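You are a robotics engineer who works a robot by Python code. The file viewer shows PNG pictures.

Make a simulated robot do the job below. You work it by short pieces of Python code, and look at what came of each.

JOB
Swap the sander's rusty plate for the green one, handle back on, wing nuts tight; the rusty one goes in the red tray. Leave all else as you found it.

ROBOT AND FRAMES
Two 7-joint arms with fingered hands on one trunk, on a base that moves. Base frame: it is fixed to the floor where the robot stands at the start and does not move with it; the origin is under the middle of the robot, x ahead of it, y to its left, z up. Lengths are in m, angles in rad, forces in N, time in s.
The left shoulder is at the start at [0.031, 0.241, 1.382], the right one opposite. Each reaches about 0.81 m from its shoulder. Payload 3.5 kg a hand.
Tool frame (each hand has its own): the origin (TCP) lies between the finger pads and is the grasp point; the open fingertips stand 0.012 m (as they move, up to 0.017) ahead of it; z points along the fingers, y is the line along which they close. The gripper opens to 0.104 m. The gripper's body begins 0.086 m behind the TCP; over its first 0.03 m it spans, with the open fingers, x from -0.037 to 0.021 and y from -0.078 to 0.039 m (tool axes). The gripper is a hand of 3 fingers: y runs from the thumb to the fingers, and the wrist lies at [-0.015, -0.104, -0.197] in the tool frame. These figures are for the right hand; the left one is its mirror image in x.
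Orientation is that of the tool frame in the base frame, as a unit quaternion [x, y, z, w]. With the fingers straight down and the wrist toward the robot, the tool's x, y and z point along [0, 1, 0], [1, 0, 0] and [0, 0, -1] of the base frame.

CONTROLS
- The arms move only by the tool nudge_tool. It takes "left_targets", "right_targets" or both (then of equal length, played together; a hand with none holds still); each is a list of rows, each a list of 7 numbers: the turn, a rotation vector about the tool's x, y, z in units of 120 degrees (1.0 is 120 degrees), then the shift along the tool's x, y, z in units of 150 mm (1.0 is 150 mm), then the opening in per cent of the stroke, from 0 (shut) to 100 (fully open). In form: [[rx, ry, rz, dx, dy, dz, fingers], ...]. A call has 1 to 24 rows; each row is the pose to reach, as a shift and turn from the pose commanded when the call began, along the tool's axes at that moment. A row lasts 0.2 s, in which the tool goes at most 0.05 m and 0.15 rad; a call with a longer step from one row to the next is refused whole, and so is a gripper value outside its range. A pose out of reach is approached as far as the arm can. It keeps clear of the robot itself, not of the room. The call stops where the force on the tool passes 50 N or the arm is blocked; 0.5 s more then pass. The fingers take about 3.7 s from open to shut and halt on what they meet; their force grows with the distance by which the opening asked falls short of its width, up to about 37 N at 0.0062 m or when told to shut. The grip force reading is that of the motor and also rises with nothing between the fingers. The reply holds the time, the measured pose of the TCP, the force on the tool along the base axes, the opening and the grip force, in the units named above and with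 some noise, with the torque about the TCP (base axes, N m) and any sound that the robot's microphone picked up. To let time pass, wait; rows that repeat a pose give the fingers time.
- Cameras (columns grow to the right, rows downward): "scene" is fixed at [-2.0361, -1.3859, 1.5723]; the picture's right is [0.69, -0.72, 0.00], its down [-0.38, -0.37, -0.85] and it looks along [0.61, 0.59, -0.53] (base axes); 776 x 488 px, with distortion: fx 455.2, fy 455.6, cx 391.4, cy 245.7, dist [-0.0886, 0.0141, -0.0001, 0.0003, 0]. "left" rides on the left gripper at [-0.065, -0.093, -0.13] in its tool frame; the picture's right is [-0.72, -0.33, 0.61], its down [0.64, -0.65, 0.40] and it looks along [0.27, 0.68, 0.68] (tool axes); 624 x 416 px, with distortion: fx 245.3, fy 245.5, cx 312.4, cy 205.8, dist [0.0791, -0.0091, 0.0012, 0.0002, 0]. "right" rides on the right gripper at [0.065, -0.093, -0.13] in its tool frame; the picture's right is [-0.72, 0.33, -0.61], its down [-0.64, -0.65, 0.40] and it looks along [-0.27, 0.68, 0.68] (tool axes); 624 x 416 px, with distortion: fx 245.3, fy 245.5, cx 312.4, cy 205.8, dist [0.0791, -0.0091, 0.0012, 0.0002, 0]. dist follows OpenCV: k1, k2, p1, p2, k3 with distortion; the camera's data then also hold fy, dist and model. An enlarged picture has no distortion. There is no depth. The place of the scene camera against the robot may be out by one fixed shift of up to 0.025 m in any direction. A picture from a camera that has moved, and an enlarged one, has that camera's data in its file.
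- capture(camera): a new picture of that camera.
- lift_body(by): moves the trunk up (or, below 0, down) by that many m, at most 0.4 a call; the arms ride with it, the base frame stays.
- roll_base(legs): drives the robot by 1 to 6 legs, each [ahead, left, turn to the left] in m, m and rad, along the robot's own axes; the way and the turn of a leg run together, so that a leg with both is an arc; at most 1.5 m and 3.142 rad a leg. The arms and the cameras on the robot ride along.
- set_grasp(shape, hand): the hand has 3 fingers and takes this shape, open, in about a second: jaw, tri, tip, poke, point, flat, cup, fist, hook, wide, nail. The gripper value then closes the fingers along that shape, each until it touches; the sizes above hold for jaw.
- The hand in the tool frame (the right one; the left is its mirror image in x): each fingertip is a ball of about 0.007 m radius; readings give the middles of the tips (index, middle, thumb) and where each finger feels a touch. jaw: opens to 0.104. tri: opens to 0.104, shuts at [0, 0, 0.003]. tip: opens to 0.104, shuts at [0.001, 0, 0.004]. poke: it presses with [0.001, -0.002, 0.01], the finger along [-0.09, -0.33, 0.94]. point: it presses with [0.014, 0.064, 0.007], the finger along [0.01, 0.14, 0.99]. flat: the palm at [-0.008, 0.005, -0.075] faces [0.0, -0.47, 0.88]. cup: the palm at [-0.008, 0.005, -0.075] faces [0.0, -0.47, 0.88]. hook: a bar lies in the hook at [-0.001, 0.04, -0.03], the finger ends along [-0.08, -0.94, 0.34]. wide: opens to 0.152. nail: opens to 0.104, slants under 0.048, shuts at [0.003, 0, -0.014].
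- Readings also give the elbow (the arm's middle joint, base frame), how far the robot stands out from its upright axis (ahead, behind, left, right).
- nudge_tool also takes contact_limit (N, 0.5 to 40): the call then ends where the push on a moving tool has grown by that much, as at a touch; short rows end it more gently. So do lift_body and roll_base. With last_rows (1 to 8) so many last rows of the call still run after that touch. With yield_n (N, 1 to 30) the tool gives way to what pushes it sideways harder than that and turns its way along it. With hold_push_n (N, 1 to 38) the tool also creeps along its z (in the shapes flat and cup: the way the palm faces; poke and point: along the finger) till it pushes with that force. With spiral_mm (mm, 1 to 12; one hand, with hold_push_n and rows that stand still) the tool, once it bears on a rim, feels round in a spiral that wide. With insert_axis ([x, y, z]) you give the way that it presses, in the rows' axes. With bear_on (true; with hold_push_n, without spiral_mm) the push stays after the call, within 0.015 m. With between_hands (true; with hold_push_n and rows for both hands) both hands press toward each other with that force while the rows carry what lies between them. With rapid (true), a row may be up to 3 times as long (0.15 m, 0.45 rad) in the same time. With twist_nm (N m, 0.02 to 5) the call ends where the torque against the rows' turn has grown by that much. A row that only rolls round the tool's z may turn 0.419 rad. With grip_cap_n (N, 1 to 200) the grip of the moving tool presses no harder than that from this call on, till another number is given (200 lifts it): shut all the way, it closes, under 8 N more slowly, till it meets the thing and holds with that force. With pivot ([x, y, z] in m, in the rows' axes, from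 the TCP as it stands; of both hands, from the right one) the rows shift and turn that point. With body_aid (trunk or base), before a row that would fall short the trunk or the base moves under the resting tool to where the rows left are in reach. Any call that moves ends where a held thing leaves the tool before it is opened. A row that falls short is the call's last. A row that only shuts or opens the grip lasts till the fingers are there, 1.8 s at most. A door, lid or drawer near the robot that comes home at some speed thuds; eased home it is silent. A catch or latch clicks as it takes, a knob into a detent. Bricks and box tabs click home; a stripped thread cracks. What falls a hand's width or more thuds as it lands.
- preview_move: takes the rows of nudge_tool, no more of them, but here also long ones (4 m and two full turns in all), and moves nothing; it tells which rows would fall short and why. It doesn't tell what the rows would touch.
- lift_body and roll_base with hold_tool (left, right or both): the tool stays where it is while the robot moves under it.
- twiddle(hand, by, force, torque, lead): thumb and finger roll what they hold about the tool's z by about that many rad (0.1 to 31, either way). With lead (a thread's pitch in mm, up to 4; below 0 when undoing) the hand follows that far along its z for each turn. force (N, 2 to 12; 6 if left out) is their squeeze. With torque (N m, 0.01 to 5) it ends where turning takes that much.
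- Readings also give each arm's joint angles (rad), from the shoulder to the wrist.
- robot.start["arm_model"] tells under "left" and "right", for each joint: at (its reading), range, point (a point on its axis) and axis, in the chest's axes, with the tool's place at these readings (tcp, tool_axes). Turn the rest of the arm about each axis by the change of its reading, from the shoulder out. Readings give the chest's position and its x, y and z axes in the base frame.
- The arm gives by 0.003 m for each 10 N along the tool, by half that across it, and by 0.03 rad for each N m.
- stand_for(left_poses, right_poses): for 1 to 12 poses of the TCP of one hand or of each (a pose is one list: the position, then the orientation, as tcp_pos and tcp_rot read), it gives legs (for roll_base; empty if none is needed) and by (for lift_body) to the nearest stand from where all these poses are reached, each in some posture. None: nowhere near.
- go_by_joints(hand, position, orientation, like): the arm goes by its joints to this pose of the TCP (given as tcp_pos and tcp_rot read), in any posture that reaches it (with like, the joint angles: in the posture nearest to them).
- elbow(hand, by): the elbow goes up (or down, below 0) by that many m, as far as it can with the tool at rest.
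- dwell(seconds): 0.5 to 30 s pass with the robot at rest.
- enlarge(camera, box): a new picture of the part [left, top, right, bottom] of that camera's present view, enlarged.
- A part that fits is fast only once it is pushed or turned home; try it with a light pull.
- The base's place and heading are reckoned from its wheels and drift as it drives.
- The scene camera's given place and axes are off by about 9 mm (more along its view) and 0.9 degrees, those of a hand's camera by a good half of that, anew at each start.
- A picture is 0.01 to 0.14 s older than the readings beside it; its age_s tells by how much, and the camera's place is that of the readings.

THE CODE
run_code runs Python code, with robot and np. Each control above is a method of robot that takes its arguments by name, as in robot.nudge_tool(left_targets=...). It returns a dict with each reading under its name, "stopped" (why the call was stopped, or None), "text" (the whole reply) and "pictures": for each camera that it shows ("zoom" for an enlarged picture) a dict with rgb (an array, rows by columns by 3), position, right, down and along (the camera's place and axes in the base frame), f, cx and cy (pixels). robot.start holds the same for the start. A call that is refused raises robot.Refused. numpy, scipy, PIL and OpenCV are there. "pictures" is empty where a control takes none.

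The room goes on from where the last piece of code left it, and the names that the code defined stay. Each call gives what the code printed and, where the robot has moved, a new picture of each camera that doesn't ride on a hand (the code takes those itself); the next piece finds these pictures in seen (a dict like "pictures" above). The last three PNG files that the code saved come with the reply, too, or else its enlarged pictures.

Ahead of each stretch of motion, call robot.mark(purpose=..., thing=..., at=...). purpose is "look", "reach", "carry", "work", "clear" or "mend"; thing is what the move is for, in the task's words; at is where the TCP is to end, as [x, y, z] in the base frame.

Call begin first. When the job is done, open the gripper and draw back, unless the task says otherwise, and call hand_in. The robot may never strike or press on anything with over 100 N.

Request:
begin()

```text
The code runs in /workdir/runs/start0.
clock: 0.0
left_tcp_pos: [0.3466, -0.0232, 1.0947]
left_tcp_rot: [0.707, 0.707, 0.0, 0.001]
left_force: [-0.1, -0.2, 0.7]
left_moment: [0.01, -0.01, 0.02]
left_gripper_width: 0.1036
left_grasp_force: 0.1
left_shape: jaw
left_fingertips: [[-0.0058, 0.0581, 0.0035], [0.011, 0.0588, 0.0033], [0.0002, -0.0591, 0.0021]]
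left_joint angles: [0.384, -0.112, -0.946, 2.1, -0.328, -1.993, 0.777]
left_elbow: [0.1497, 0.1842, 1.1076]
right_tcp_pos: [0.3456, -0.3935, 1.0752]
right_tcp_rot: [0.707, 0.707, 0.0, 0.0]
right_force: [-0.1, -0.5, 0.3]
right_moment: [-0.03, 0.01, -0.02]
right_gripper_width: 0.1035
right_grasp_force: 0.1
right_shape: jaw
right_fingertips: [[0.006, 0.0579, 0.0031], [-0.011, 0.0586, 0.0033], [-0.0003, -0.0589, 0.0015]]
right_joint angles: [-0.012, 1.815, -0.572, 2.297, 0.536, -0.597, 1.328]
right_elbow: [0.0587, -0.5379, 1.4374]
trunk travel left (down, up): [-0.477, 0.277]
robot x, y, heading: [-0.0019, 0.004, -0.001]
stands out: [0.422, 0.24, 0.299, 0.608]
chest position: [0.0113, -0.0004, 1.3832]
chest axes: [[0.9996, 0.0, -0.0294], [0.0, 1.0, 0.0], [0.0294, 0.0, 0.9996]]
at 0 s; pictures: scene
```

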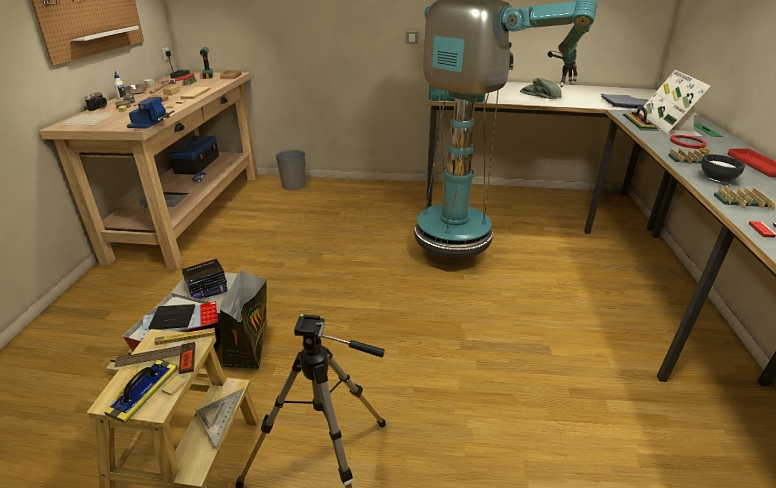

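```python
from PIL import Image
import json
print(robot.start.keys())
print(robot.start['arm_model'])
def save(p,name): Image.fromarray(p['rgb']).save(name)
r=robot.enlarge(camera='scene',box=[600,50,776,180]); save(r['pictures']['zoom'],'a.png')
print({k:v for k,v in r['pictures']['zoom'].items() if k!='rgb'}, r['pictures']['zoom']['rgb'].shape)
r=robot.enlarge(camera='scene',box=[640,130,776,250]); save(r['pictures']['zoom'],'b.png')
r=robot.enlarge(camera='scene',box=[420,0,680,160]); save(r['pictures']['zoom'],'c.png')
```

```text
dict_keys(['stopped', 'text', 'clock', 'left_tcp_pos', 'left_tcp_rot', 'left_force', 'left_moment', 'left_gripper_width', 'left_grasp_force', 'left_shape', 'left_fingertips', 'left_joint angles', 'left_elbow', 'right_tcp_pos', 'right_tcp_rot', 'right_force', 'right_moment', 'right_gripper_width', 'right_grasp_force', 'right_shape', 'right_fingertips', 'right_joint angles', 'right_elbow', 'trunk travel left (down, up)', 'robot x, y, heading', 'stands out', 'chest position', 'chest axes', 'pictures', 'arm_model'])
{'left': {'at': [0.38467, -0.11118, -0.94579, 2.10015, -0.32882, -1.99369, 0.77754], 'range': [[-1.15192, 2.96706], [-0.40143, 2.56563], [-2.56563, 2.56563], [0.03491, 2.51327], [-2.86234, 2.86234], [-2.00713, 2.00713], [-3.00197, 3.00197]], 'point': [[0.02, 0.1735, 0.0], [0.02, 0.2405, 0.0], [0.0537, 0.2305, -0.0833], [0.1471, 0.1839, -0.2691], [0.186, 0.1125, -0.2228], [0.2335, -0.0086, -0.0853], [0.2679, -0.0086, -0.1282]], 'axis': [[0.0, -1.0, 0.0], [0.9269, 0.0, 0.3753], [-0.373, 0.1109, 0.9212], [-0.7761, -0.5814, -0.2442], [-0.2506, 0.6396, -0.7267], [-0.5476, -0.7127, -0.4385], [-0.6252, 0.0002, 0.7805]], 'slides': [False, False, False, False, False, False, False], 'tcp': [0.3437, -0.0238, -0.2793], 'tool_axes': [[0.0001, 1.0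, -0.0001], [0.9996, -0.0001, 0.0296], [0.0296, -0.0001, -0.9996]]}, 'right': {'at': [-0.01187, 1.81567, -0.57282, 2.29598, 0.53547, -0.59603, 1.32837], 'range': [[-1.15192, 2.96706], [-0.40143, 2.56563], [-2.56563, 2.56563], [0.03491, 2.51327], [-2.86234, 2.86234], [-2.00713, 2.00713], [-3.00197, 3.00197]], 'point': [[0.02, -0.1735, 0.0], [0.02, -0.2405, 0.0], [0.0203, -0.3283, 0.0219], [0.0448, -0.5369, 0.0577], [0.1162, -0.5117, 0.0027], [0.234, -0.4085, -0.1037], [0.2684, -0.4085, -0.1466]], 'axis': [[0.0, -1.0, 0.0], [-0.9999, 0.0, 0.0119], [0.0029, -0.9702, 0.2424], [0.5517, 0.2037, 0.8088], [0.6222, 0.5452, -0.5618], [0.7579, -0.2397, 0.6068], [0.625, 0.0002, -0.7806]], 'slides': [False, False, False, False, False, False, False], 'tcp': [0.3442, -0.3934, -0.2978], 'tool_axes': [[-0.0004, 1.0, -0.0001], [0.9996, 0.0004, 0.0294], [0.0294, -0.0001, -0.9996]]}}
{'position': array([-2.0361, -1.3859,  1.5723]), 'right': array([ 0.6921, -0.7218,  0.    ]), 'down': array([-0.3809, -0.3652, -0.8495]), 'along': array([ 0.6132,  0.5879, -0.5277]), 'f': 1531.9, 'cx': -671.2, 'cy': 712.8, 'age_s': 0.039} (487, 776, 3)
at 0 s; pictures: a.png, b.png, c.png
```

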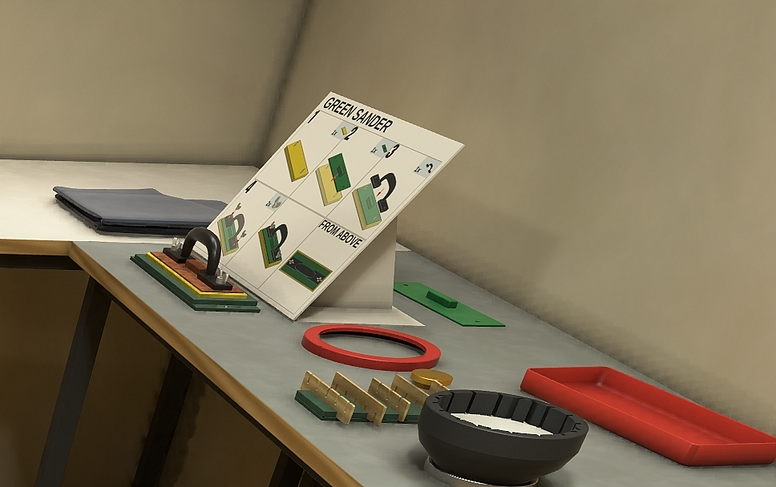

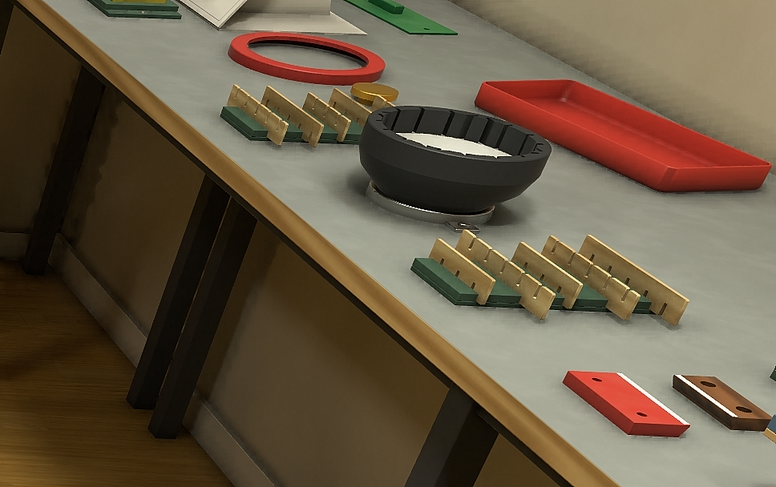

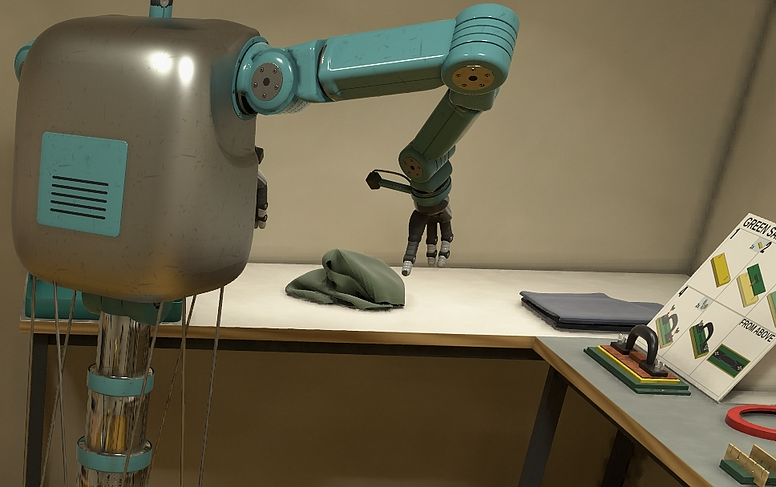

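```python
r=robot.enlarge(camera='scene',box=[615,100,665,135]); save(r['pictures']['zoom'],'a.png'); zS=r['pictures']['zoom']
print({k:v for k,v in r['pictures']['zoom'].items() if k!='rgb'}, r['pictures']['zoom']['rgb'].shape)
r=robot.enlarge(camera='scene',box=[630,65,730,140]); save(r['pictures']['zoom'],'b.png'); zC=r['pictures']['zoom']
r=robot.enlarge(camera='scene',box=[680,110,740,150]); save(r['pictures']['zoom'],'c.png'); zG=r['pictures']['zoom']
```

```text
{'position': array([-2.0361, -1.3859,  1.5723]), 'right': array([ 0.6921, -0.7218,  0.    ]), 'down': array([-0.3809, -0.3652, -0.8495]), 'along': array([ 0.6132,  0.5879, -0.5277]), 'f': 5814.6, 'cx': -2899.2, 'cy': 1938.1, 'age_s': 0.039} (487, 776, 3)
at 0 s; pictures: a.png, b.png, c.png
```

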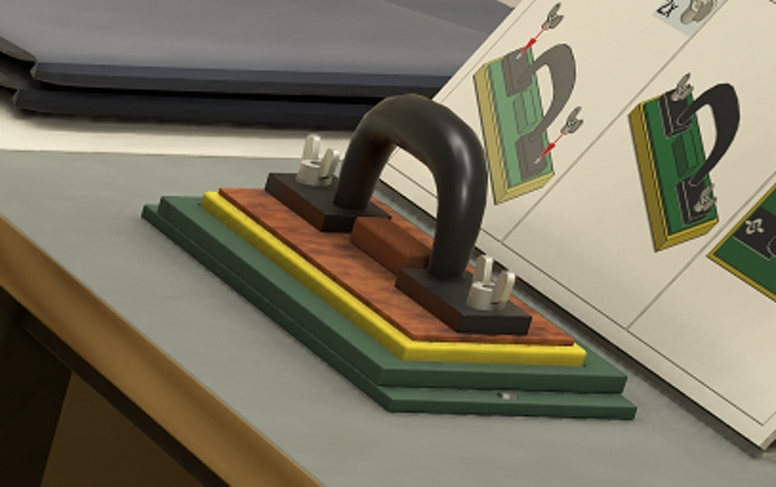

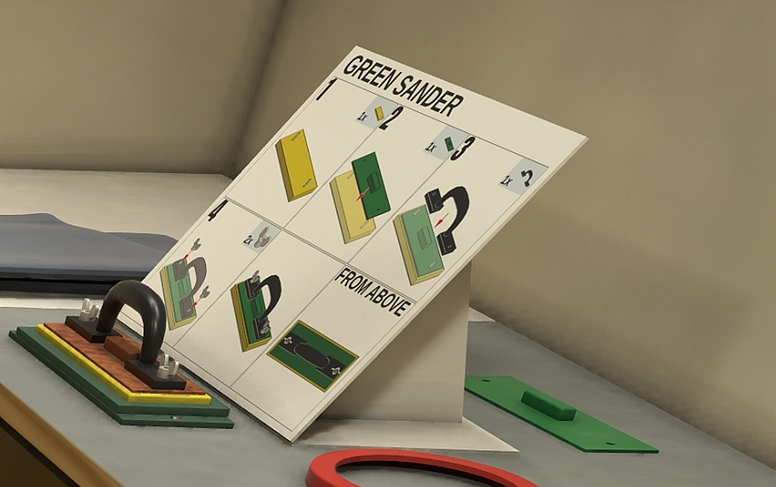

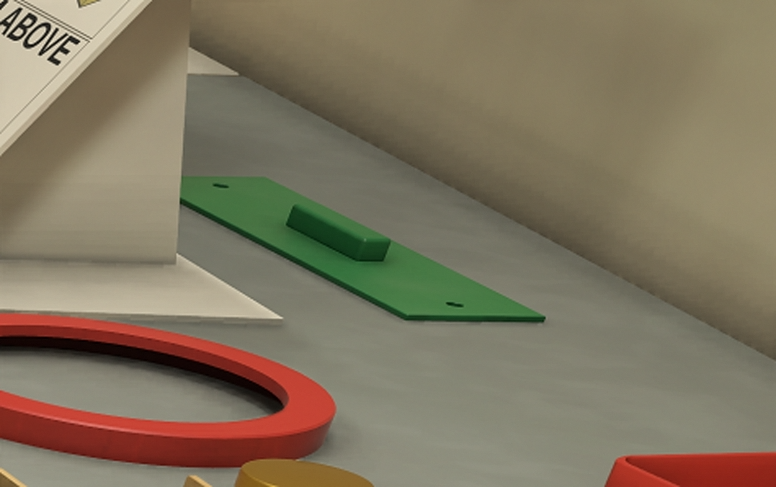

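```python
r=robot.capture(camera='left'); L0=r['pictures']['left']; save(L0,'a.png')
r=robot.capture(camera='right'); R0=r['pictures']['right']; save(R0,'b.png')
print({k:v for k,v in R0.items() if k!='rgb'})
print({k:v for k,v in robot.start['pictures']['scene'].items() if k!='rgb'})
```

```text
{'position': array([ 0.2521, -0.3298,  1.2045]), 'right': array([ 0.3261, -0.7196,  0.6132]), 'down': array([-0.6524, -0.6406, -0.4048]), 'along': array([ 0.6842, -0.2681, -0.6783]), 'f': 245.3, 'cx': 312.4, 'cy': 205.8, 'fy': 245.5, 'dist': array([ 0.0791, -0.0091,  0.0012,  0.0002,  0.    ]), 'model': 'radial', 'age_s': 0.037}
{'position': array([-2.0361, -1.3859,  1.5723]), 'right': array([ 0.6921, -0.7218,  0.    ]), 'down': array([-0.3809, -0.3652, -0.8495]), 'along': array([ 0.6132,  0.5879, -0.5277]), 'f': 455.2, 'cx': 391.4, 'cy': 245.7, 'fy': 455.6, 'dist': array([-0.0886,  0.0141, -0.0001,  0.0003,  0.    ]), 'model': 'radial', 'age_s': 0.039}
at 0 s; pictures: a.png, b.png
```

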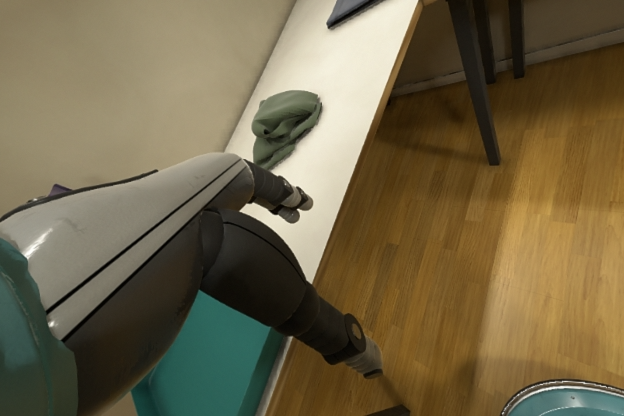

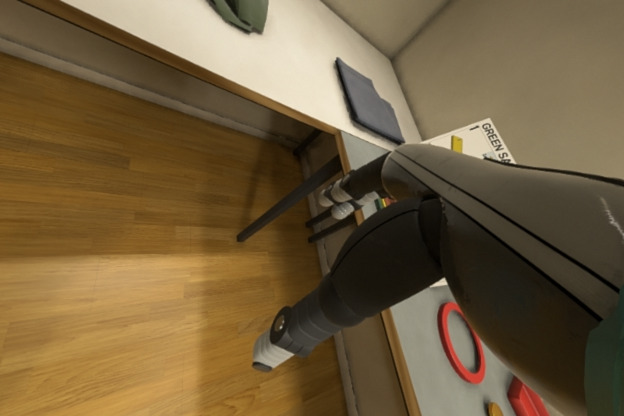

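```python
import cv2
from scipy.spatial.transform import Rotation as Rot
def camK(p):
    K=np.array([[p['f'],0,p['cx']],[0,p.get('fy',p['f']),p['cy']],[0,0,1.]])
    d=np.array(p['dist'],float) if 'dist' in p else np.zeros(5)
    return K,d
def camR(p):
    M=np.array([p['right'],p['down'],p['along']],float).T
    U,_,Vt=np.linalg.svd(M); return U@Vt
def ray(p,u,v):
    K,d=camK(p)
    x=cv2.undistortPointsIter(np.array([[[u,v]]],float),K,d,None,None,(3,100,1e-9))[0,0]
    w=camR(p)@np.array([x[0],x[1],1.]); return np.array(p['position'],float),w/np.linalg.norm(w)
def proj(p,P):
    K,d=camK(p); P=np.atleast_2d(np.array(P,float))
    Q=(P-np.array(p['position']))@camR(p)
    return cv2.projectPoints(Q,np.zeros(3),np.zeros(3),K,d)[0][:,0]
def onz(p,u,v,z):
    o,w=ray(p,u,v); return o+w*(z-o[2])/w[2]
def tri(*obs):
    A=np.zeros((3,3));b=np.zeros(3);rs=[]
    for p,u,v in obs:
        o,w=ray(p,u,v);M=np.eye(3)-np.outer(w,w);A+=M;b+=M@o;rs.append((o,M))
    X=np.linalg.solve(A,b); return X,[float(np.linalg.norm(M@(X-o))) for o,M in rs]
np.set_printoptions(precision=4,suppress=True,linewidth=160)
def zoom(cam,box,name=None):
    p=robot.enlarge(camera=cam,box=[int(b) for b in box])['pictures']['zoom']
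    if name: save(p,name)
    return p
def cap(cam,name=None):
    p=robot.capture(camera=cam)['pictures'][cam]
    if name: save(p,name)
    return p
zA=zoom('scene',[590,60,776,190],'a.png')
zR1=zoom('right',[300,40,520,240],'b.png')
zR2=zoom('right',[370,270,570,416],'c.png')
```

```text
at 0 s; pictures: a.png, b.png, c.png
```

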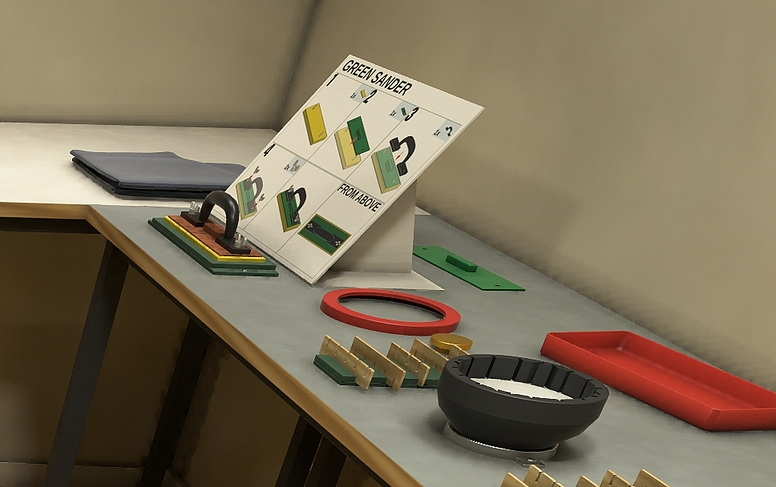

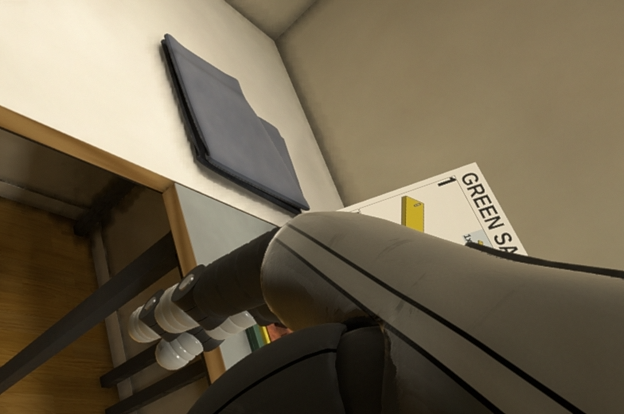

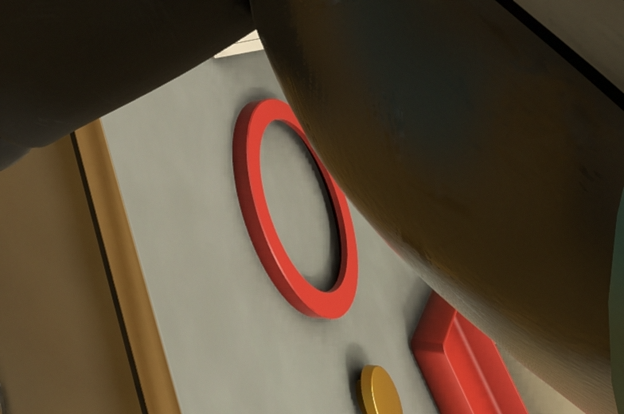

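```python
print('corner',tri((zA,90,205),(zR1,175,182)))
print('card',tri((zA,350,55),(zR1,475,162)))
print('cloth',tri((zA,72,151),(zR1,167,34)))
print('ring',tri((zA,390,306),(zR2,300,205)))
print('tray',tri((zA,549,333),(zR2,443,346)))
for z in (0.83,0.85,0.87):
    print(z)
    for n,(u,v) in dict(corner=(90,205),edge=(420,484),sa=(148,223),sb=(213,275),sc=(278,277),g1=(484,290),g2=(525,290),g3=(438,246),cardb=(313,285),cardfoot=(444,290),tray1=(541,355),tray2=(710,431),ring=(390,315),back=(432,214),back2=(640,325)).items():
        print(n,onz(zA,u,v,z))
```

```text
corner (array([ 0.8951, -0.4324,  0.8529]), [0.013781818610011808, 0.01378181861001187])
card (array([ 1.0571, -0.7175,  1.1148]), [0.007903721373142582, 0.00790372137314244])
cloth (array([ 1.1382, -0.2938,  0.8857]), [0.01463878696928016, 0.01463878696927992])
ring (array([ 0.5863, -0.9753,  0.8616]), [0.0072501940480143206, 0.0072501940480143015])
tray (array([ 0.5564, -1.1699,  0.8769]), [0.00832117699392365, 0.008321176993923455])
0.83
corner [ 0.9367 -0.4109  0.83  ]
edge [-0.0115 -1.1577  0.83  ]
sa [ 0.888  -0.5304  0.83  ]
sb [ 0.6529 -0.7149  0.83  ]
sc [ 0.7128 -0.7923  0.83  ]
g1 [ 0.8616 -1.0419  0.83  ]
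g2 [ 0.9052 -1.0874  0.83  ]
g3 [ 1.0797 -0.9309  0.83  ]
cardb [ 0.7066 -0.8445  0.83  ]
cardfoot [ 0.819  -0.9975  0.83  ]
tray1 [ 0.5844 -1.1668  0.83  ]
tray2 [ 0.412  -1.3748  0.83  ]
ring [ 0.6296 -0.9699  0.83  ]
back [ 1.2965 -0.8729  0.83  ]
back2 [ 0.8305 -1.2435  0.83  ]
0.85
corner [ 0.8566 -0.4372  0.85  ]
edge [-0.066  -1.1639  0.85  ]
sa [ 0.8092 -0.5534  0.85  ]
sb [ 0.5804 -0.733   0.85  ]
sc [ 0.6388 -0.8083  0.85  ]
g1 [ 0.7835 -1.0512  0.85  ]
g2 [ 0.826  -1.0955  0.85  ]
g3 [ 0.9957 -0.9432  0.85  ]
cardb [ 0.6327 -0.8591  0.85  ]
cardfoot [ 0.7421 -1.008   0.85  ]
tray1 [ 0.5138 -1.1727  0.85  ]
tray2 [ 0.3461 -1.3751  0.85  ]
ring [ 0.5578 -0.9811  0.85  ]
back [ 1.2067 -0.8867  0.85  ]
back2 [ 0.7533 -1.2474  0.85  ]
0.87
corner [ 0.7765 -0.4635  0.87  ]
edge [-0.1206 -1.17    0.87  ]
sa [ 0.7304 -0.5765  0.87  ]
sb [ 0.508  -0.7511  0.87  ]
sc [ 0.5647 -0.8243  0.87  ]
g1 [ 0.7054 -1.0604  0.87  ]
g2 [ 0.7467 -1.1035  0.87  ]
g3 [ 0.9118 -0.9554  0.87  ]
cardb [ 0.5588 -0.8737  0.87  ]
cardfoot [ 0.6652 -1.0184  0.87  ]
tray1 [ 0.4432 -1.1786  0.87  ]
tray2 [ 0.2801 -1.3754  0.87  ]
ring [ 0.4859 -0.9923  0.87  ]
back [ 1.1169 -0.9005  0.87  ]
back2 [ 0.6761 -1.2512  0.87  ]
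at 0 s; pictures: none, as the robot has not moved
```

```python
zB=zoom('scene',[330,0,776,280],'a.png')
zB2=zoom('scene',[390,80,560,190],'b.png')
zB3=zoom('scene',[390,170,560,280],'c.png')
print(robot.start['text'])
```

```text
clock: 0.0
left_tcp_pos: [0.3466, -0.0232, 1.0947]
left_tcp_rot: [0.707, 0.707, 0.0, 0.001]
left_force: [-0.1, -0.2, 0.7]
left_moment: [0.01, -0.01, 0.02]
left_gripper_width: 0.1036
left_grasp_force: 0.1
left_shape: jaw
left_fingertips: [[-0.0058, 0.0581, 0.0035], [0.011, 0.0588, 0.0033], [0.0002, -0.0591, 0.0021]]
left_joint angles: [0.384, -0.112, -0.946, 2.1, -0.328, -1.993, 0.777]
left_elbow: [0.1497, 0.1842, 1.1076]
right_tcp_pos: [0.3456, -0.3935, 1.0752]
right_tcp_rot: [0.707, 0.707, 0.0, 0.0]
right_force: [-0.1, -0.5, 0.3]
right_moment: [-0.03, 0.01, -0.02]
right_gripper_width: 0.1035
right_grasp_force: 0.1
right_shape: jaw
right_fingertips: [[0.006, 0.0579, 0.0031], [-0.011, 0.0586, 0.0033], [-0.0003, -0.0589, 0.0015]]
right_joint angles: [-0.012, 1.815, -0.572, 2.297, 0.536, -0.597, 1.328]
right_elbow: [0.0587, -0.5379, 1.4374]
trunk travel left (down, up): [-0.477, 0.277]
robot x, y, heading: [-0.0019, 0.004, -0.001]
stands out: [0.422, 0.24, 0.299, 0.608]
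chest position: [0.0113, -0.0004, 1.3832]
chest axes: [[0.9996, 0.0, -0.0294], [0.0, 1.0, 0.0], [0.0294, 0.0, 0.9996]]
at 0 s; pictures: a.png, b.png, c.png
```

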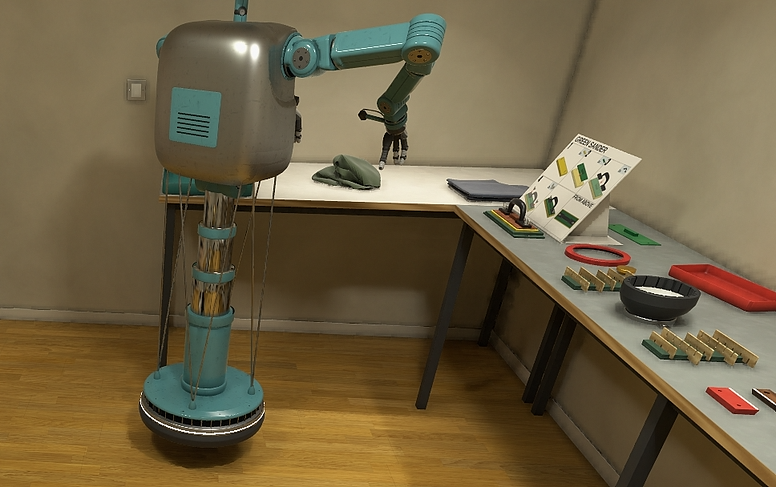

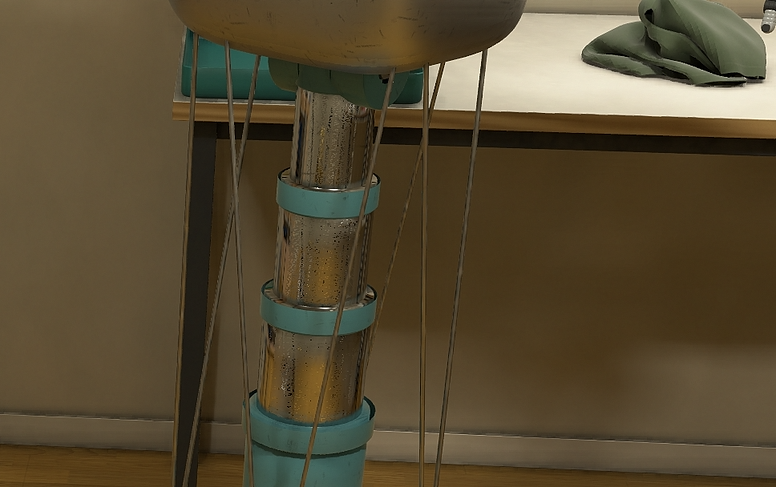

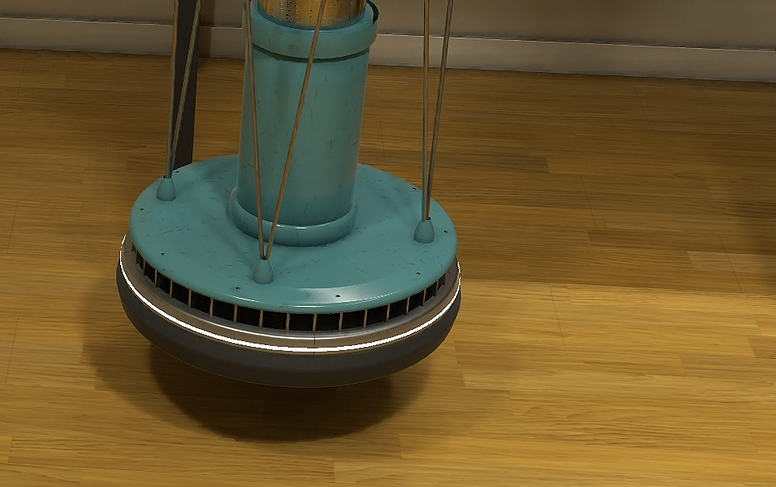

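```python
zL1=zoom('left',[300,0,570,180],'a.png')
zR3=zoom('right',[200,110,410,250],'b.png')
zB4=zoom('scene',[520,0,640,100],'c.png')
```

```text
at 0 s; pictures: a.png, b.png, c.png
```

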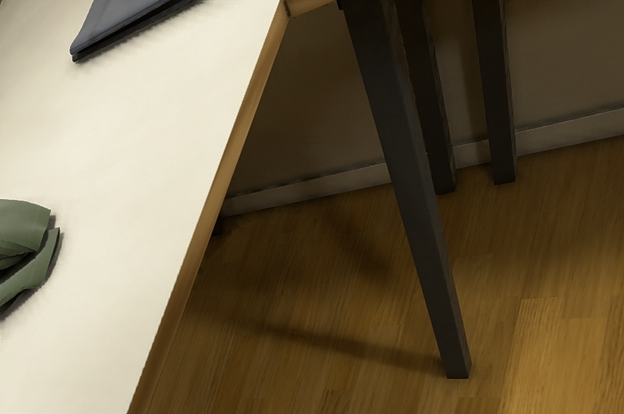

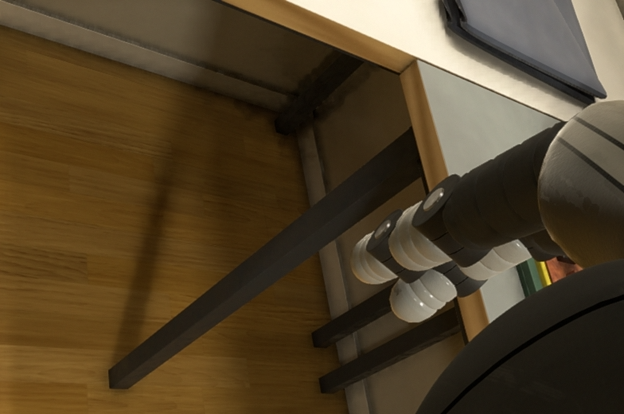

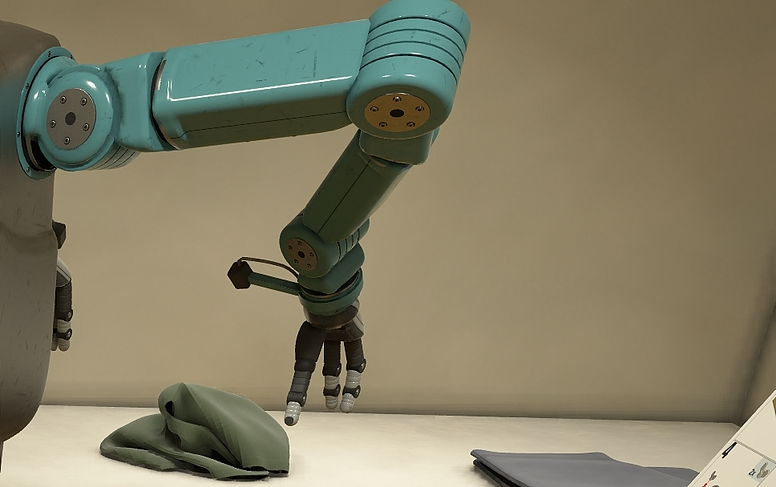

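```python
from scipy.optimize import least_squares
def adj(p,x):
    q=dict(p); R=Rot.from_rotvec(x[:3]).as_matrix()
    for k in ('right','down','along'): q[k]=R@np.array(p[k])
    q['position']=np.array(p['position'])+x[3:6]; return q
st=robot.start
Rr=Rot.from_quat(st['right_tcp_rot']).as_matrix(); pr=np.array(st['right_tcp_pos'])
tips=[pr+Rr@np.array(t) for t in st['right_fingertips']]
print(proj(zB4,tips),proj(zB4,R0['position']))
obs={'corner':[(0,zA,90,205),(1,zR1,175,182),(1,zR3,417,60)],
'card':[(0,zA,350,55),(1,zR1,475,162)],
'cloth':[(0,zB4,472,451),(1,zR1,167,34),(2,zL1,70,51)],
'tray':[(0,zA,549,333),(1,zR2,443,346)],
'foot':[(0,zB,421,408),(1,zR3,113,381),(2,zL1,459,373)],
'foot2':[(0,zB,524,403),(1,zR3,316,340),(2,zL1,445,190)],
'foot3':[(0,zB,537,414),(1,zR3,323,385),(2,zL1,504,180)]}
names=list(obs)
X0=np.concatenate([np.zeros(18)]+[tri(*[o[1:] for o in obs[n]])[0] for n in names])
def res(x):
    r=[x[0:3]/0.012,x[3:6]/0.02,x[6:9]/0.007,x[9:12]/0.004,x[12:15]/0.007,x[15:18]/0.004]
    for i,n in enumerate(names):
        P=x[18+3*i:21+3*i]
        for c,p,u,v in obs[n]: r.append((proj(adj(p,x[6*c:6*c+6]),P)[0]-[u,v])/(3 if 'foot' in n else 1.5))
        if 'foot' in n: r.append([P[2]/0.005])
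    r.append((proj(adj(zB4,x[:6]),tips)-np.array([[331,403],[346,407],[291,419]])).ravel()/2)
    return np.concatenate(r)
s=least_squares(res,X0); print(s.cost,s.x[:18].reshape(3,6)); print(dict(zip(names,s.x[18:].reshape(-1,3))))
xs=s.x[:6]; zt=s.x[20]
zAa=adj(zA,xs)
a=onz(zAa,90,205,zt); b=onz(zAa,420,484,zt); V=(a-b)/np.linalg.norm(a-b); U=np.array([V[1],-V[0],0]); print(U,V,np.arctan2(U[1],U[0]))
a2=onz(adj(zR2,s.x[6:12]),180,412,zt); print('edge by right cam',a2@U,a2@V)
for n,(u,v) in dict(corner=(90,205),edge=(420,484),wedge=(0,203),sa=(148,223),sb=(213,275),sc=(278,277),g1=(484,290),g2=(525,290),g3=(438,246),cardb=(313,285),cardfoot=(444,290),prop=(411,272),tray1=(541,355),tray2=(710,431),ring=(390,315),back=(432,214),back2=(640,325)).items():
    P=onz(zAa,u,v,zt); print(n,P,round(P@U,3),round(P@V,3))
for i,n in enumerate(names):
    P=s.x[18+3*i:21+3*i]; print(n,P,round(P@U,3),round(P@V,3))
```

```text
[[349.9824 396.4863]
 [364.2407 398.7198]
 [310.4351 411.667 ]] [[265.7933 285.0298]]
3.3224134660992233 [[-0.0019 -0.0059 -0.0043  0.0095 -0.002  -0.0047]
 [-0.0021  0.0027  0.0064  0.0003  0.0014 -0.0012]
 [-0.0009 -0.0019 -0.0066 -0.0006 -0.0016  0.0019]]
{'corner': array([ 0.9214, -0.438 ,  0.8493]), 'card': array([ 1.0984, -0.7285,  1.1159]), 'cloth': array([ 1.1961, -0.2892,  0.8755]), 'tray': array([ 0.5684, -1.1824,  0.8795]), 'foot': array([ 0.9047, -0.5094, -0.0003]), 'foot2': array([ 1.2884, -0.8229, -0.0004]), 'foot3': array([ 1.2045, -0.8888, -0.0008])}
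[ 0.6113 -0.7914  0.    ] [0.7914 0.6113 0.    ] -0.9130991086964895
edge by right cam 0.908605542335071 -0.20466287290928228
corner [ 0.9217 -0.4379  0.8493] 0.91 0.462
edge [-0.0307 -1.1736  0.8493] 0.91 -0.742
wedge [ 0.8207 -0.3167  0.8493] 0.752 0.456
sa [ 0.8728 -0.5559  0.8493] 0.973 0.351
sb [ 0.6357 -0.7383  0.8493] 0.973 0.052
sc [ 0.6964 -0.8146  0.8493] 1.07 0.053
g1 [ 0.8477 -1.0612  0.8493] 1.358 0.022
g2 [ 0.8921 -1.1063  0.8493] 1.421 0.03
g3 [ 1.0687 -0.9516  0.8493] 1.406 0.264
cardb [ 0.6903 -0.8661  0.8493] 1.107 0.017
cardfoot [ 0.8044 -1.0172  0.8493] 1.297 0.015
prop [ 0.8731 -0.957   0.8493] 1.291 0.106
tray1 [ 0.5677 -1.184   0.8493] 1.284 -0.274
tray2 [ 0.3944 -1.3888  0.8493] 1.34 -0.537
ring [ 0.6128 -0.9898  0.8493] 1.158 -0.12
back [ 1.2893 -0.8942  0.8493] 1.496 0.474
back2 [ 0.8169 -1.2606  0.8493] 1.497 -0.124
corner [ 0.9214 -0.438   0.8493] 0.91 0.461
card [ 1.0984 -0.7285  1.1159] 1.248 0.424
cloth [ 1.1961 -0.2892  0.8755] 0.96 0.77
tray [ 0.5684 -1.1824  0.8795] 1.283 -0.273
foot [ 0.9047 -0.5094 -0.0003] 0.956 0.405
foot2 [ 1.2884 -0.8229 -0.0004] 1.439 0.517
foot3 [ 1.2045 -0.8888 -0.0008] 1.44 0.41
at 0 s; pictures: none, as the robot has not moved
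```

```python
AM=robot.start['arm_model']
def rotm(a,t):
    a=np.array(a,float);a/=np.linalg.norm(a);K=np.array([[0,-a[2],a[1]],[a[2],0,-a[0]],[-a[1],a[0],0]]);return np.eye(3)+np.sin(t)*K+(1-np.cos(t))*K@K
def fk(h,q):
    m=AM[h];R=np.eye(3);t=np.zeros(3);pts=[];axs=[]
    for i in range(7):
        p=np.array(m['point'][i]);pts.append(R@p+t);axs.append(R@np.array(m['axis'][i]))
        Ri=rotm(m['axis'][i],q[i]-m['at'][i]);t=R@(p-Ri@p)+t;R=R@Ri
    return R@np.array(m['tcp'])+t,R@np.array(m['tool_axes']).T,np.array(pts),np.array(axs)
for h in('left','right'):
    p,R,pts,_=fk(h,st[h+'_joint angles']);C=np.array(st['chest axes']).T
    print(C@p+st['chest position'],C@R,C@pts[3]+st['chest position'],C@pts[5]+st['chest position'])
def onv(p,u,v,vv):
    o,w=ray(p,u,v); return o+w*(vv-o@V)/(w@V)
def uvz(P): P=np.array(P); return np.array([P@U,P@V,P[2]])
print('card top right',uvz(onv(zAa,485,108,0.017)))
print('prop top',uvz(onv(zAa,416,181,0.106)))
Z=np.array([0,0,1.])
def W(u,v,z): return u*U+v*V+z*Z
def Rdown(yaw=0):
    y=np.cos(yaw)*U+np.sin(yaw)*V; z=-Z; return np.array([np.cross(y,z),y,z]).T
def pose(P,R): return [float(x) for x in list(P)+list(Rot.from_matrix(R).as_quat())]
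print(robot.stand_for(right_poses=[pose(W(1.02,0.11,0.9),Rdown())],left_poses=[pose(W(1.02,0.29,0.9),Rdown())])['text'])
zSa=adj(zS,xs)
def onu(p,u,v,uu):
    o,w=ray(p,u,v); return o+w*(uu-o@U)/(w@U)
for n,(u,v) in dict(nutR=(488,290),nutL=(318,166),top=(410,98),screw=(508,396),wingR=(484,256),wingR2=(506,270),rib=(385,215)).items(): print(n,uvz(onu(zSa,u,v,1.0215)))
```

```text
[ 0.3463 -0.0247  1.0938] [[ 0.0019  1.0001 -0.0006]
 [ 1.     -0.0019 -0.001 ]
 [-0.001  -0.0006 -1.0001]] [0.1502 0.1833 1.1098] [ 0.242  -0.0092  1.2911]
[ 0.3466 -0.3933  1.0755] [[-0.0008  1.0001 -0.0001]
 [ 1.      0.0008  0.0005]
 [ 0.0005 -0.0001 -1.0001]] [ 0.0578 -0.5373  1.4394] [ 0.2421 -0.4085  1.2727]
card top right [1.2585 0.017  1.1127]
prop top [1.2496 0.106  0.9881]
legs: [[0.45, -0.525, 0.0]]
by: -0.1
nutR [1.0215 0.1058 0.8865]
nutL [1.0215 0.2999 0.8871]
top [1.0215 0.2298 0.9344]
screw [1.0215 0.0601 0.8556]
wingR [1.0215 0.1186 0.8972]
wingR2 [1.0215 0.0956 0.8977]
rib [1.0215 0.2203 0.8868]
at 0 s; pictures: scene
```

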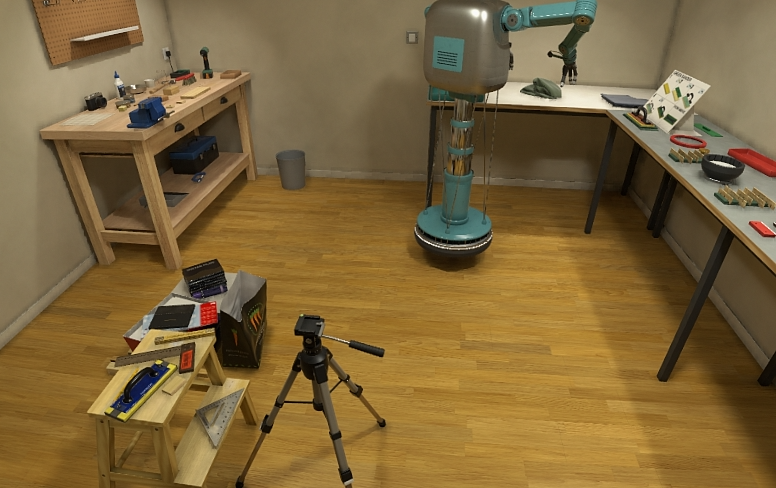

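```python
def chest_of(u,v,dyaw,z):
    f=np.cos(dyaw)*U+np.sin(dyaw)*V; C=np.array([f,np.cross(Z,f),Z]).T@rotm([0,1,0],0.0294)
    return W(u,v,z)+0.012*f,C
LIM={h:np.array(AM[h]['range']) for h in AM}
def ik(h,P,R,ch,q0,it=60,center=0.0):
    c,C=ch;Pl=C.T@(P-c);Rl=C.T@R;q=np.array(q0,float);lo,hi=LIM[h].T
    for k in range(it):
        p,Rq,pts,axs=fk(h,q)
        e=np.r_[Pl-p,0.3*Rot.from_matrix(Rl@Rq.T).as_rotvec()]
        J=np.r_[np.cross(axs,p-pts).T,0.3*axs.T]
        Ji=J.T@np.linalg.inv(J@J.T+1e-4*np.eye(6))
        dq=Ji@e
        if center and k<it-10:
            g=1/(q-lo+0.05)**2-1/(hi-q+0.05)**2; g=np.clip(center*g,-.15,.15)
            dq+=(np.eye(7)-Ji@J)@g
        elif np.linalg.norm(e)<2e-4: break
        n=np.abs(dq).max()
        if n>0.3: dq*=0.3/n
        q=np.clip(q+dq,lo,hi)
    return q,np.linalg.norm(e),min((q-lo).min(),(hi-q).min()),(C@pts.T).T+c
for su,sv,sz in [(0.60,0.16,1.383),(0.55,0.16,1.383),(0.60,0.16,1.28),(0.55,0.16,1.28)]:
    ch=chest_of(su,sv,0,sz); print(su,sv,sz)
    for h,P in (('right',W(1.02,0.106,0.89)),('left',W(1.02,0.30,0.89))):
        for yaw in (-1.2,-0.6,0,0.6,1.2,1.57):
            yy=yaw if h=='right' else -yaw
            q,e,m,pts=ik(h,P,Rdown(yy),ch,[0.3,0.8,-0.5,1.5,0.3,-0.5,1.0],center=0.05)
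            print('  ',h,yaw,q.round(2),round(e,4),round(m,2),uvz(pts[3]).round(2))
```

```text
0.6 0.16 1.383
   right -1.2 [ 0.37 -0.32 -0.58  1.08 -0.69 -1.71  1.81] 0.0001 0.08 [0.75 0.03 1.12]
   right -0.6 [ 0.36  0.01 -0.92  1.42 -0.38 -1.57  1.49] 0.0001 0.42 [ 0.75 -0.06  1.1 ]
   right 0 [ 0.45  0.29 -1.11  1.61 -0.08 -1.25  1.15] 0.0001 0.7 [ 0.77 -0.14  1.12]
   right 0.6 [ 0.56  0.46 -1.18  1.61  0.34 -0.87  0.56] 0.0 0.86 [ 0.78 -0.19  1.14]
   right 1.2 [ 0.73  0.48 -1.27  1.43  1.09 -0.72 -0.42] 0.0 0.88 [ 0.82 -0.2   1.17]
   right 1.57 [ 1.22  0.37 -2.03  1.24 -0.97  0.46  1.94] 0.0 0.54 [ 0.9  -0.17  1.26]
   left -1.2 [ 0.36  0.   -0.71  1.36 -0.41 -1.8   1.81] 0.0001 0.21 [0.75 0.38 1.1 ]
   left -0.6 [ 0.29  0.24 -0.83  1.62 -0.29 -1.52  1.41] 0.0001 0.49 [0.73 0.45 1.1 ]
   left 0 [ 0.36  0.51 -0.98  1.74  0.   -1.15  1.06] 0.0001 0.77 [0.74 0.53 1.13]
   left 0.6 [ 0.51  0.67 -1.11  1.68  0.48 -0.76  0.43] 0.0 0.83 [0.76 0.57 1.17]
   left 1.2 [ 0.69  0.67 -1.21  1.47  1.3  -0.7  -0.66] 0.0 1.04 [0.79 0.57 1.19]
   left 1.57 [ 1.07  0.61 -1.75  1.28 -1.14  0.65  1.84] 0.0001 0.82 [0.86 0.55 1.24]
0.55 0.16 1.383
   right -1.2 [ 0.59 -0.35 -0.54  0.76 -0.6  -1.6   1.88] 0.0001 0.05 [0.75 0.04 1.16]
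   right -0.6 [ 0.54 -0.   -0.98  1.22 -0.23 -1.49  1.54] 0.0001 0.4 [ 0.74 -0.06  1.13]
   right 0 [ 0.6   0.25 -1.15  1.42  0.03 -1.16  1.15] 0.0001 0.65 [ 0.75 -0.13  1.14]
   right 0.6 [ 0.67  0.39 -1.19  1.41  0.47 -0.79  0.46] 0.0 0.79 [ 0.76 -0.17  1.16]
   right 1.2 [ 0.79  0.36 -1.21  1.17  1.25 -0.74 -0.65] 0.0 0.77 [ 0.79 -0.16  1.18]
   right 1.57 [ 1.04  0.28 -1.62  0.91 -1.18  0.77  1.84] 0.0001 0.68 [ 0.83 -0.14  1.22]
   left -1.2 [ 0.52 -0.04 -0.71  1.12 -0.34 -1.7   1.82] 0.0001 0.31 [0.74 0.37 1.13]
   left -0.6 [ 0.49  0.24 -0.94  1.43 -0.14 -1.46  1.48] 0.0001 0.55 [0.73 0.45 1.12]
   left 0 [ 0.5   0.46 -1.02  1.56  0.1  -1.08  1.03] 0.0 0.86 [0.72 0.51 1.14]
   left 0.6 [ 0.63  0.59 -1.12  1.48  0.63 -0.71  0.3 ] 0.0 0.99 [0.74 0.55 1.17]
   left 1.2 [ 0.74  0.54 -1.12  1.22  1.41 -0.78 -0.86] 0.0 0.94 [0.77 0.53 1.18]
   left 1.57 [ 1.03  0.47 -1.58  0.96 -1.11  0.83  1.69] 0.0001 0.87 [0.82 0.51 1.23]
0.6 0.16 1.28
   right -1.2 [ 0.4  -0.31 -0.62  1.42 -0.72 -2.01  1.6 ] 0.0017 0.0 [0.75 0.03 1.02]
   right -0.6 [ 0.57  0.11 -1.05  1.73 -0.14 -1.92  1.52] 0.0001 0.09 [ 0.8  -0.09  1.03]
   right 0 [ 0.67  0.38 -1.19  1.91  0.14 -1.55  1.21] 0.0001 0.46 [ 0.81 -0.17  1.05]
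   right 0.6 [ 0.77  0.56 -1.23  1.91  0.49 -1.12  0.68] 0.0001 0.6 [ 0.82 -0.22  1.09]
   right 1.2 [ 0.89  0.59 -1.27  1.73  1.1  -0.9  -0.18] 0.0 0.78 [ 0.84 -0.23  1.11]
   right 1.57 [ 0.95  0.53 -1.27  1.56  1.45 -1.   -0.76] 0.0 0.93 [ 0.85 -0.21  1.12]
   left -1.2 [ 0.34 -0.1  -0.55  1.67 -0.63 -2.01  1.48] 0.0079 0.0 [0.75 0.36 1.  ]
   left -0.6 [ 0.44  0.31 -0.87  1.92 -0.14 -1.86  1.38] 0.0001 0.15 [0.77 0.47 1.02]
   left 0 [ 0.62  0.65 -1.11  2.04  0.22 -1.43  1.17] 0.0001 0.47 [0.78 0.56 1.07]
   left 0.6 [ 0.68  0.8  -1.11  1.98  0.61 -0.99  0.53] 0.0001 0.53 [0.78 0.6  1.11]
   left 1.2 [ 0.83  0.81 -1.18  1.77  1.28 -0.87 -0.42] 0.0 0.74 [0.8  0.6  1.13]
   left 1.57 [ 0.89  0.73 -1.18  1.59  1.57 -1.04 -0.95] 0.0 0.92 [0.82 0.58 1.13]
0.55 0.16 1.28
   right -1.2 [ 0.63 -0.25 -0.7   1.19 -0.44 -1.98  1.75] 0.0001 0.03 [0.76 0.01 1.05]
   right -0.6 [ 0.75  0.12 -1.12  1.54  0.04 -1.81  1.59] 0.0001 0.2 [ 0.79 -0.09  1.06]
   right 0 [ 0.82  0.36 -1.25  1.72  0.26 -1.43  1.23] 0.0001 0.58 [ 0.8  -0.16  1.08]
   right 0.6 [ 0.85  0.5  -1.23  1.71  0.59 -1.03  0.58] 0.0 0.8 [ 0.79 -0.2   1.1 ]
   right 1.2 [ 0.95  0.5  -1.24  1.5   1.23 -0.9  -0.37] 0.0 0.9 [ 0.81 -0.2   1.12]
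   right 1.57 [ 0.99  0.42 -1.22  1.29  1.53 -1.06 -0.93] 0.0 0.82 [ 0.82 -0.18  1.12]
   left -1.2 [ 0.63  0.07 -0.8   1.45 -0.18 -2.01  1.78] 0.0128 0.0 [0.77 0.4  1.04]
   left -0.6 [ 0.63  0.33 -0.96  1.73  0.02 -1.77  1.45] 0.0001 0.24 [0.76 0.48 1.05]
   left 0 [ 0.73  0.6  -1.12  1.85  0.3  -1.34  1.11] 0.0001 0.66 [0.76 0.55 1.09]
   left 0.6 [ 0.78  0.72 -1.13  1.78  0.73 -0.94  0.41] 0.0 0.73 [0.76 0.58 1.11]
   left 1.2 [ 0.89  0.69 -1.15  1.54  1.38 -0.91 -0.58] 0.0 0.97 [0.78 0.57 1.13]
   left 1.57 [ 0.95  0.6  -1.14  1.33  1.62 -1.12 -1.09] 0.0 0.89 [0.8  0.55 1.13]
at 0 s; pictures: none, as the robot has not moved
```

```python
def arc_leg(cur,goal):
    th=goal[2]-cur[2]; d=np.array(goal[:2])-np.array(cur[:2]); a=-(cur[2]+th/2)
    b=np.array([[np.cos(a),-np.sin(a)],[np.sin(a),np.cos(a)]])@d/np.sinc(th/2/np.pi)
    return [float(b[0]),float(b[1]),float(th)]
HEAD=np.arctan2(U[1],U[0]); G=W(0.60,0.14,0)
leg=arc_leg(st['robot x, y, heading'],[G[0],G[1],HEAD]); print(leg)
robot.mark(purpose='reach',thing="sander's wing nuts",at=[float(x) for x in W(0.947,0.117,1.095)])
r=robot.roll_base(legs=[leg]); print(r['text']); last=r
L1=cap('left','a.png'); R1=cap('right','b.png')
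```

```text
[0.6252557465318913, -0.1463215015573362, -0.9120991086964895]
clock: 3.7
left_tcp_pos: [0.6669, -0.6741, 1.0942]
left_tcp_rot: [0.945, 0.327, 0.0, 0.0]
left_force: [0.3, -0.2, -0.3]
left_moment: [0.0, -0.02, 0.02]
left_gripper_width: 0.1036
left_grasp_force: 0.1
left_shape: jaw
left_fingertips: [[-0.0058, 0.0581, 0.0035], [0.011, 0.0588, 0.0033], [0.0002, -0.0591, 0.0021]]
left_joint angles: [0.384, -0.112, -0.946, 2.1, -0.328, -1.993, 0.777]
left_elbow: [0.7067, -0.3949, 1.1098]
right_tcp_pos: [0.3771, -0.9039, 1.0758]
right_tcp_rot: [0.945, 0.327, 0.0, 0.0]
right_force: [-0.1, 0.0, 0.2]
right_moment: [-0.04, 0.03, -0.02]
right_gripper_width: 0.1035
right_grasp_force: 0.0
right_shape: jaw
right_fingertips: [[0.006, 0.0579, 0.0031], [-0.011, 0.0586, 0.0033], [-0.0003, -0.0589, 0.0015]]
right_joint angles: [-0.012, 1.815, -0.572, 2.295, 0.536, -0.597, 1.328]
right_elbow: [0.0844, -0.7661, 1.4375]
trunk travel left (down, up): [-0.477, 0.277]
robot x, y, heading: [0.4682, -0.385, -0.904]
stands out: [0.422, 0.24, 0.299, 0.608]
chest position: [0.4789, -0.3964, 1.3843]
chest axes: [[0.6189, -0.7849, -0.029], [0.7852, 0.6192, -0.0003], [0.0182, -0.0225, 0.9996]]
cut short: leg 1
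at 4 s; pictures: scene, a.png, b.png
```

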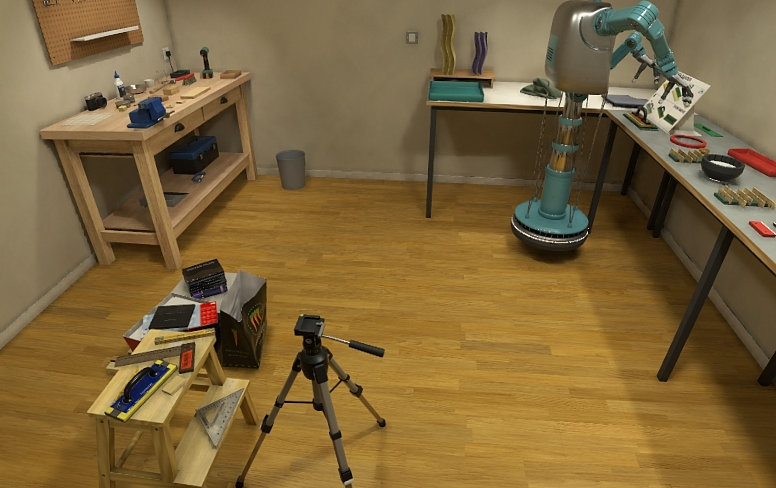

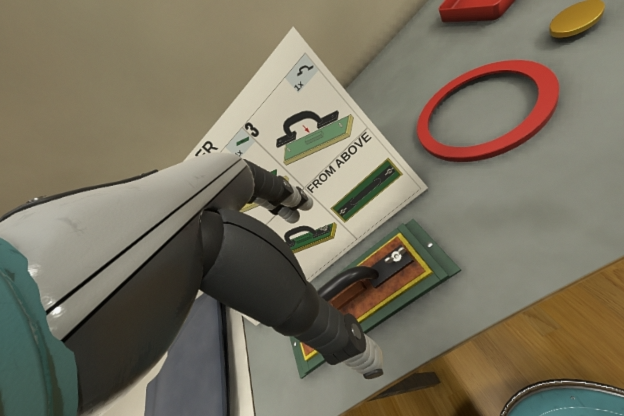

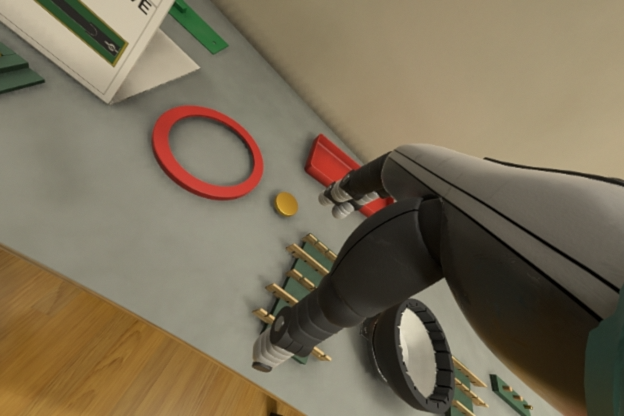

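```python
print(last['stopped'],[k for k in last if k not in st])
zL2=zoom('left',[330,205,480,305],'a.png')
zL3=zoom('left',[372,240,423,274],'b.png')
zR4=zoom('right',[0,0,240,160],'c.png')
```

```text
None ['cut short']
at 4 s; pictures: a.png, b.png, c.png
```

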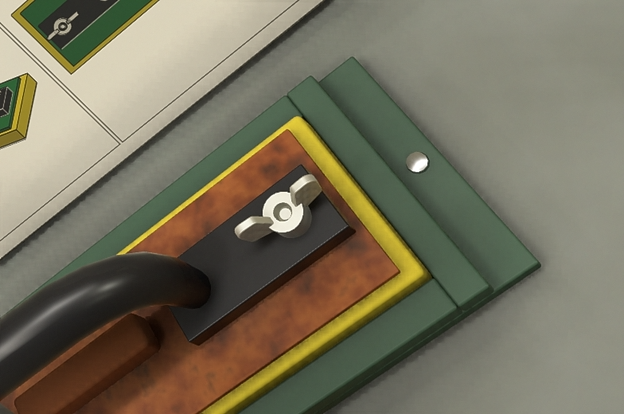

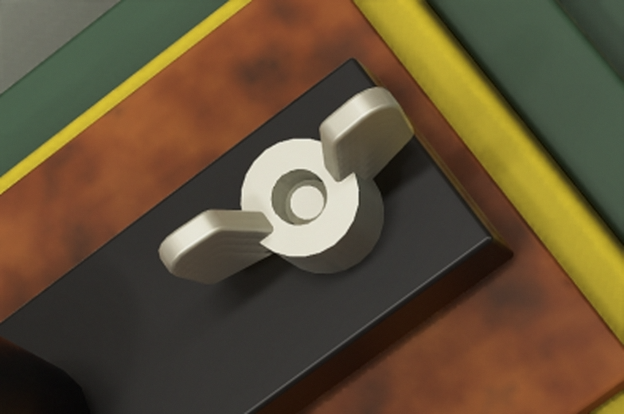

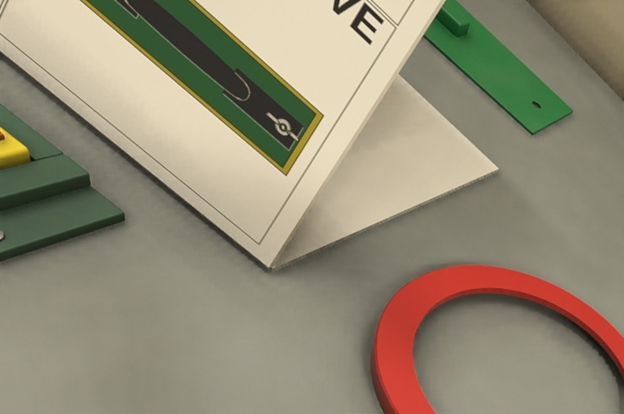

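```python
zL4=zoom('left',[200,20,500,260],'a.png')
zL5=zoom('left',[260,170,350,230],'b.png')
zR5=zoom('right',[295,170,385,230],'c.png')
```

```text
at 4 s; pictures: a.png, b.png, c.png
```

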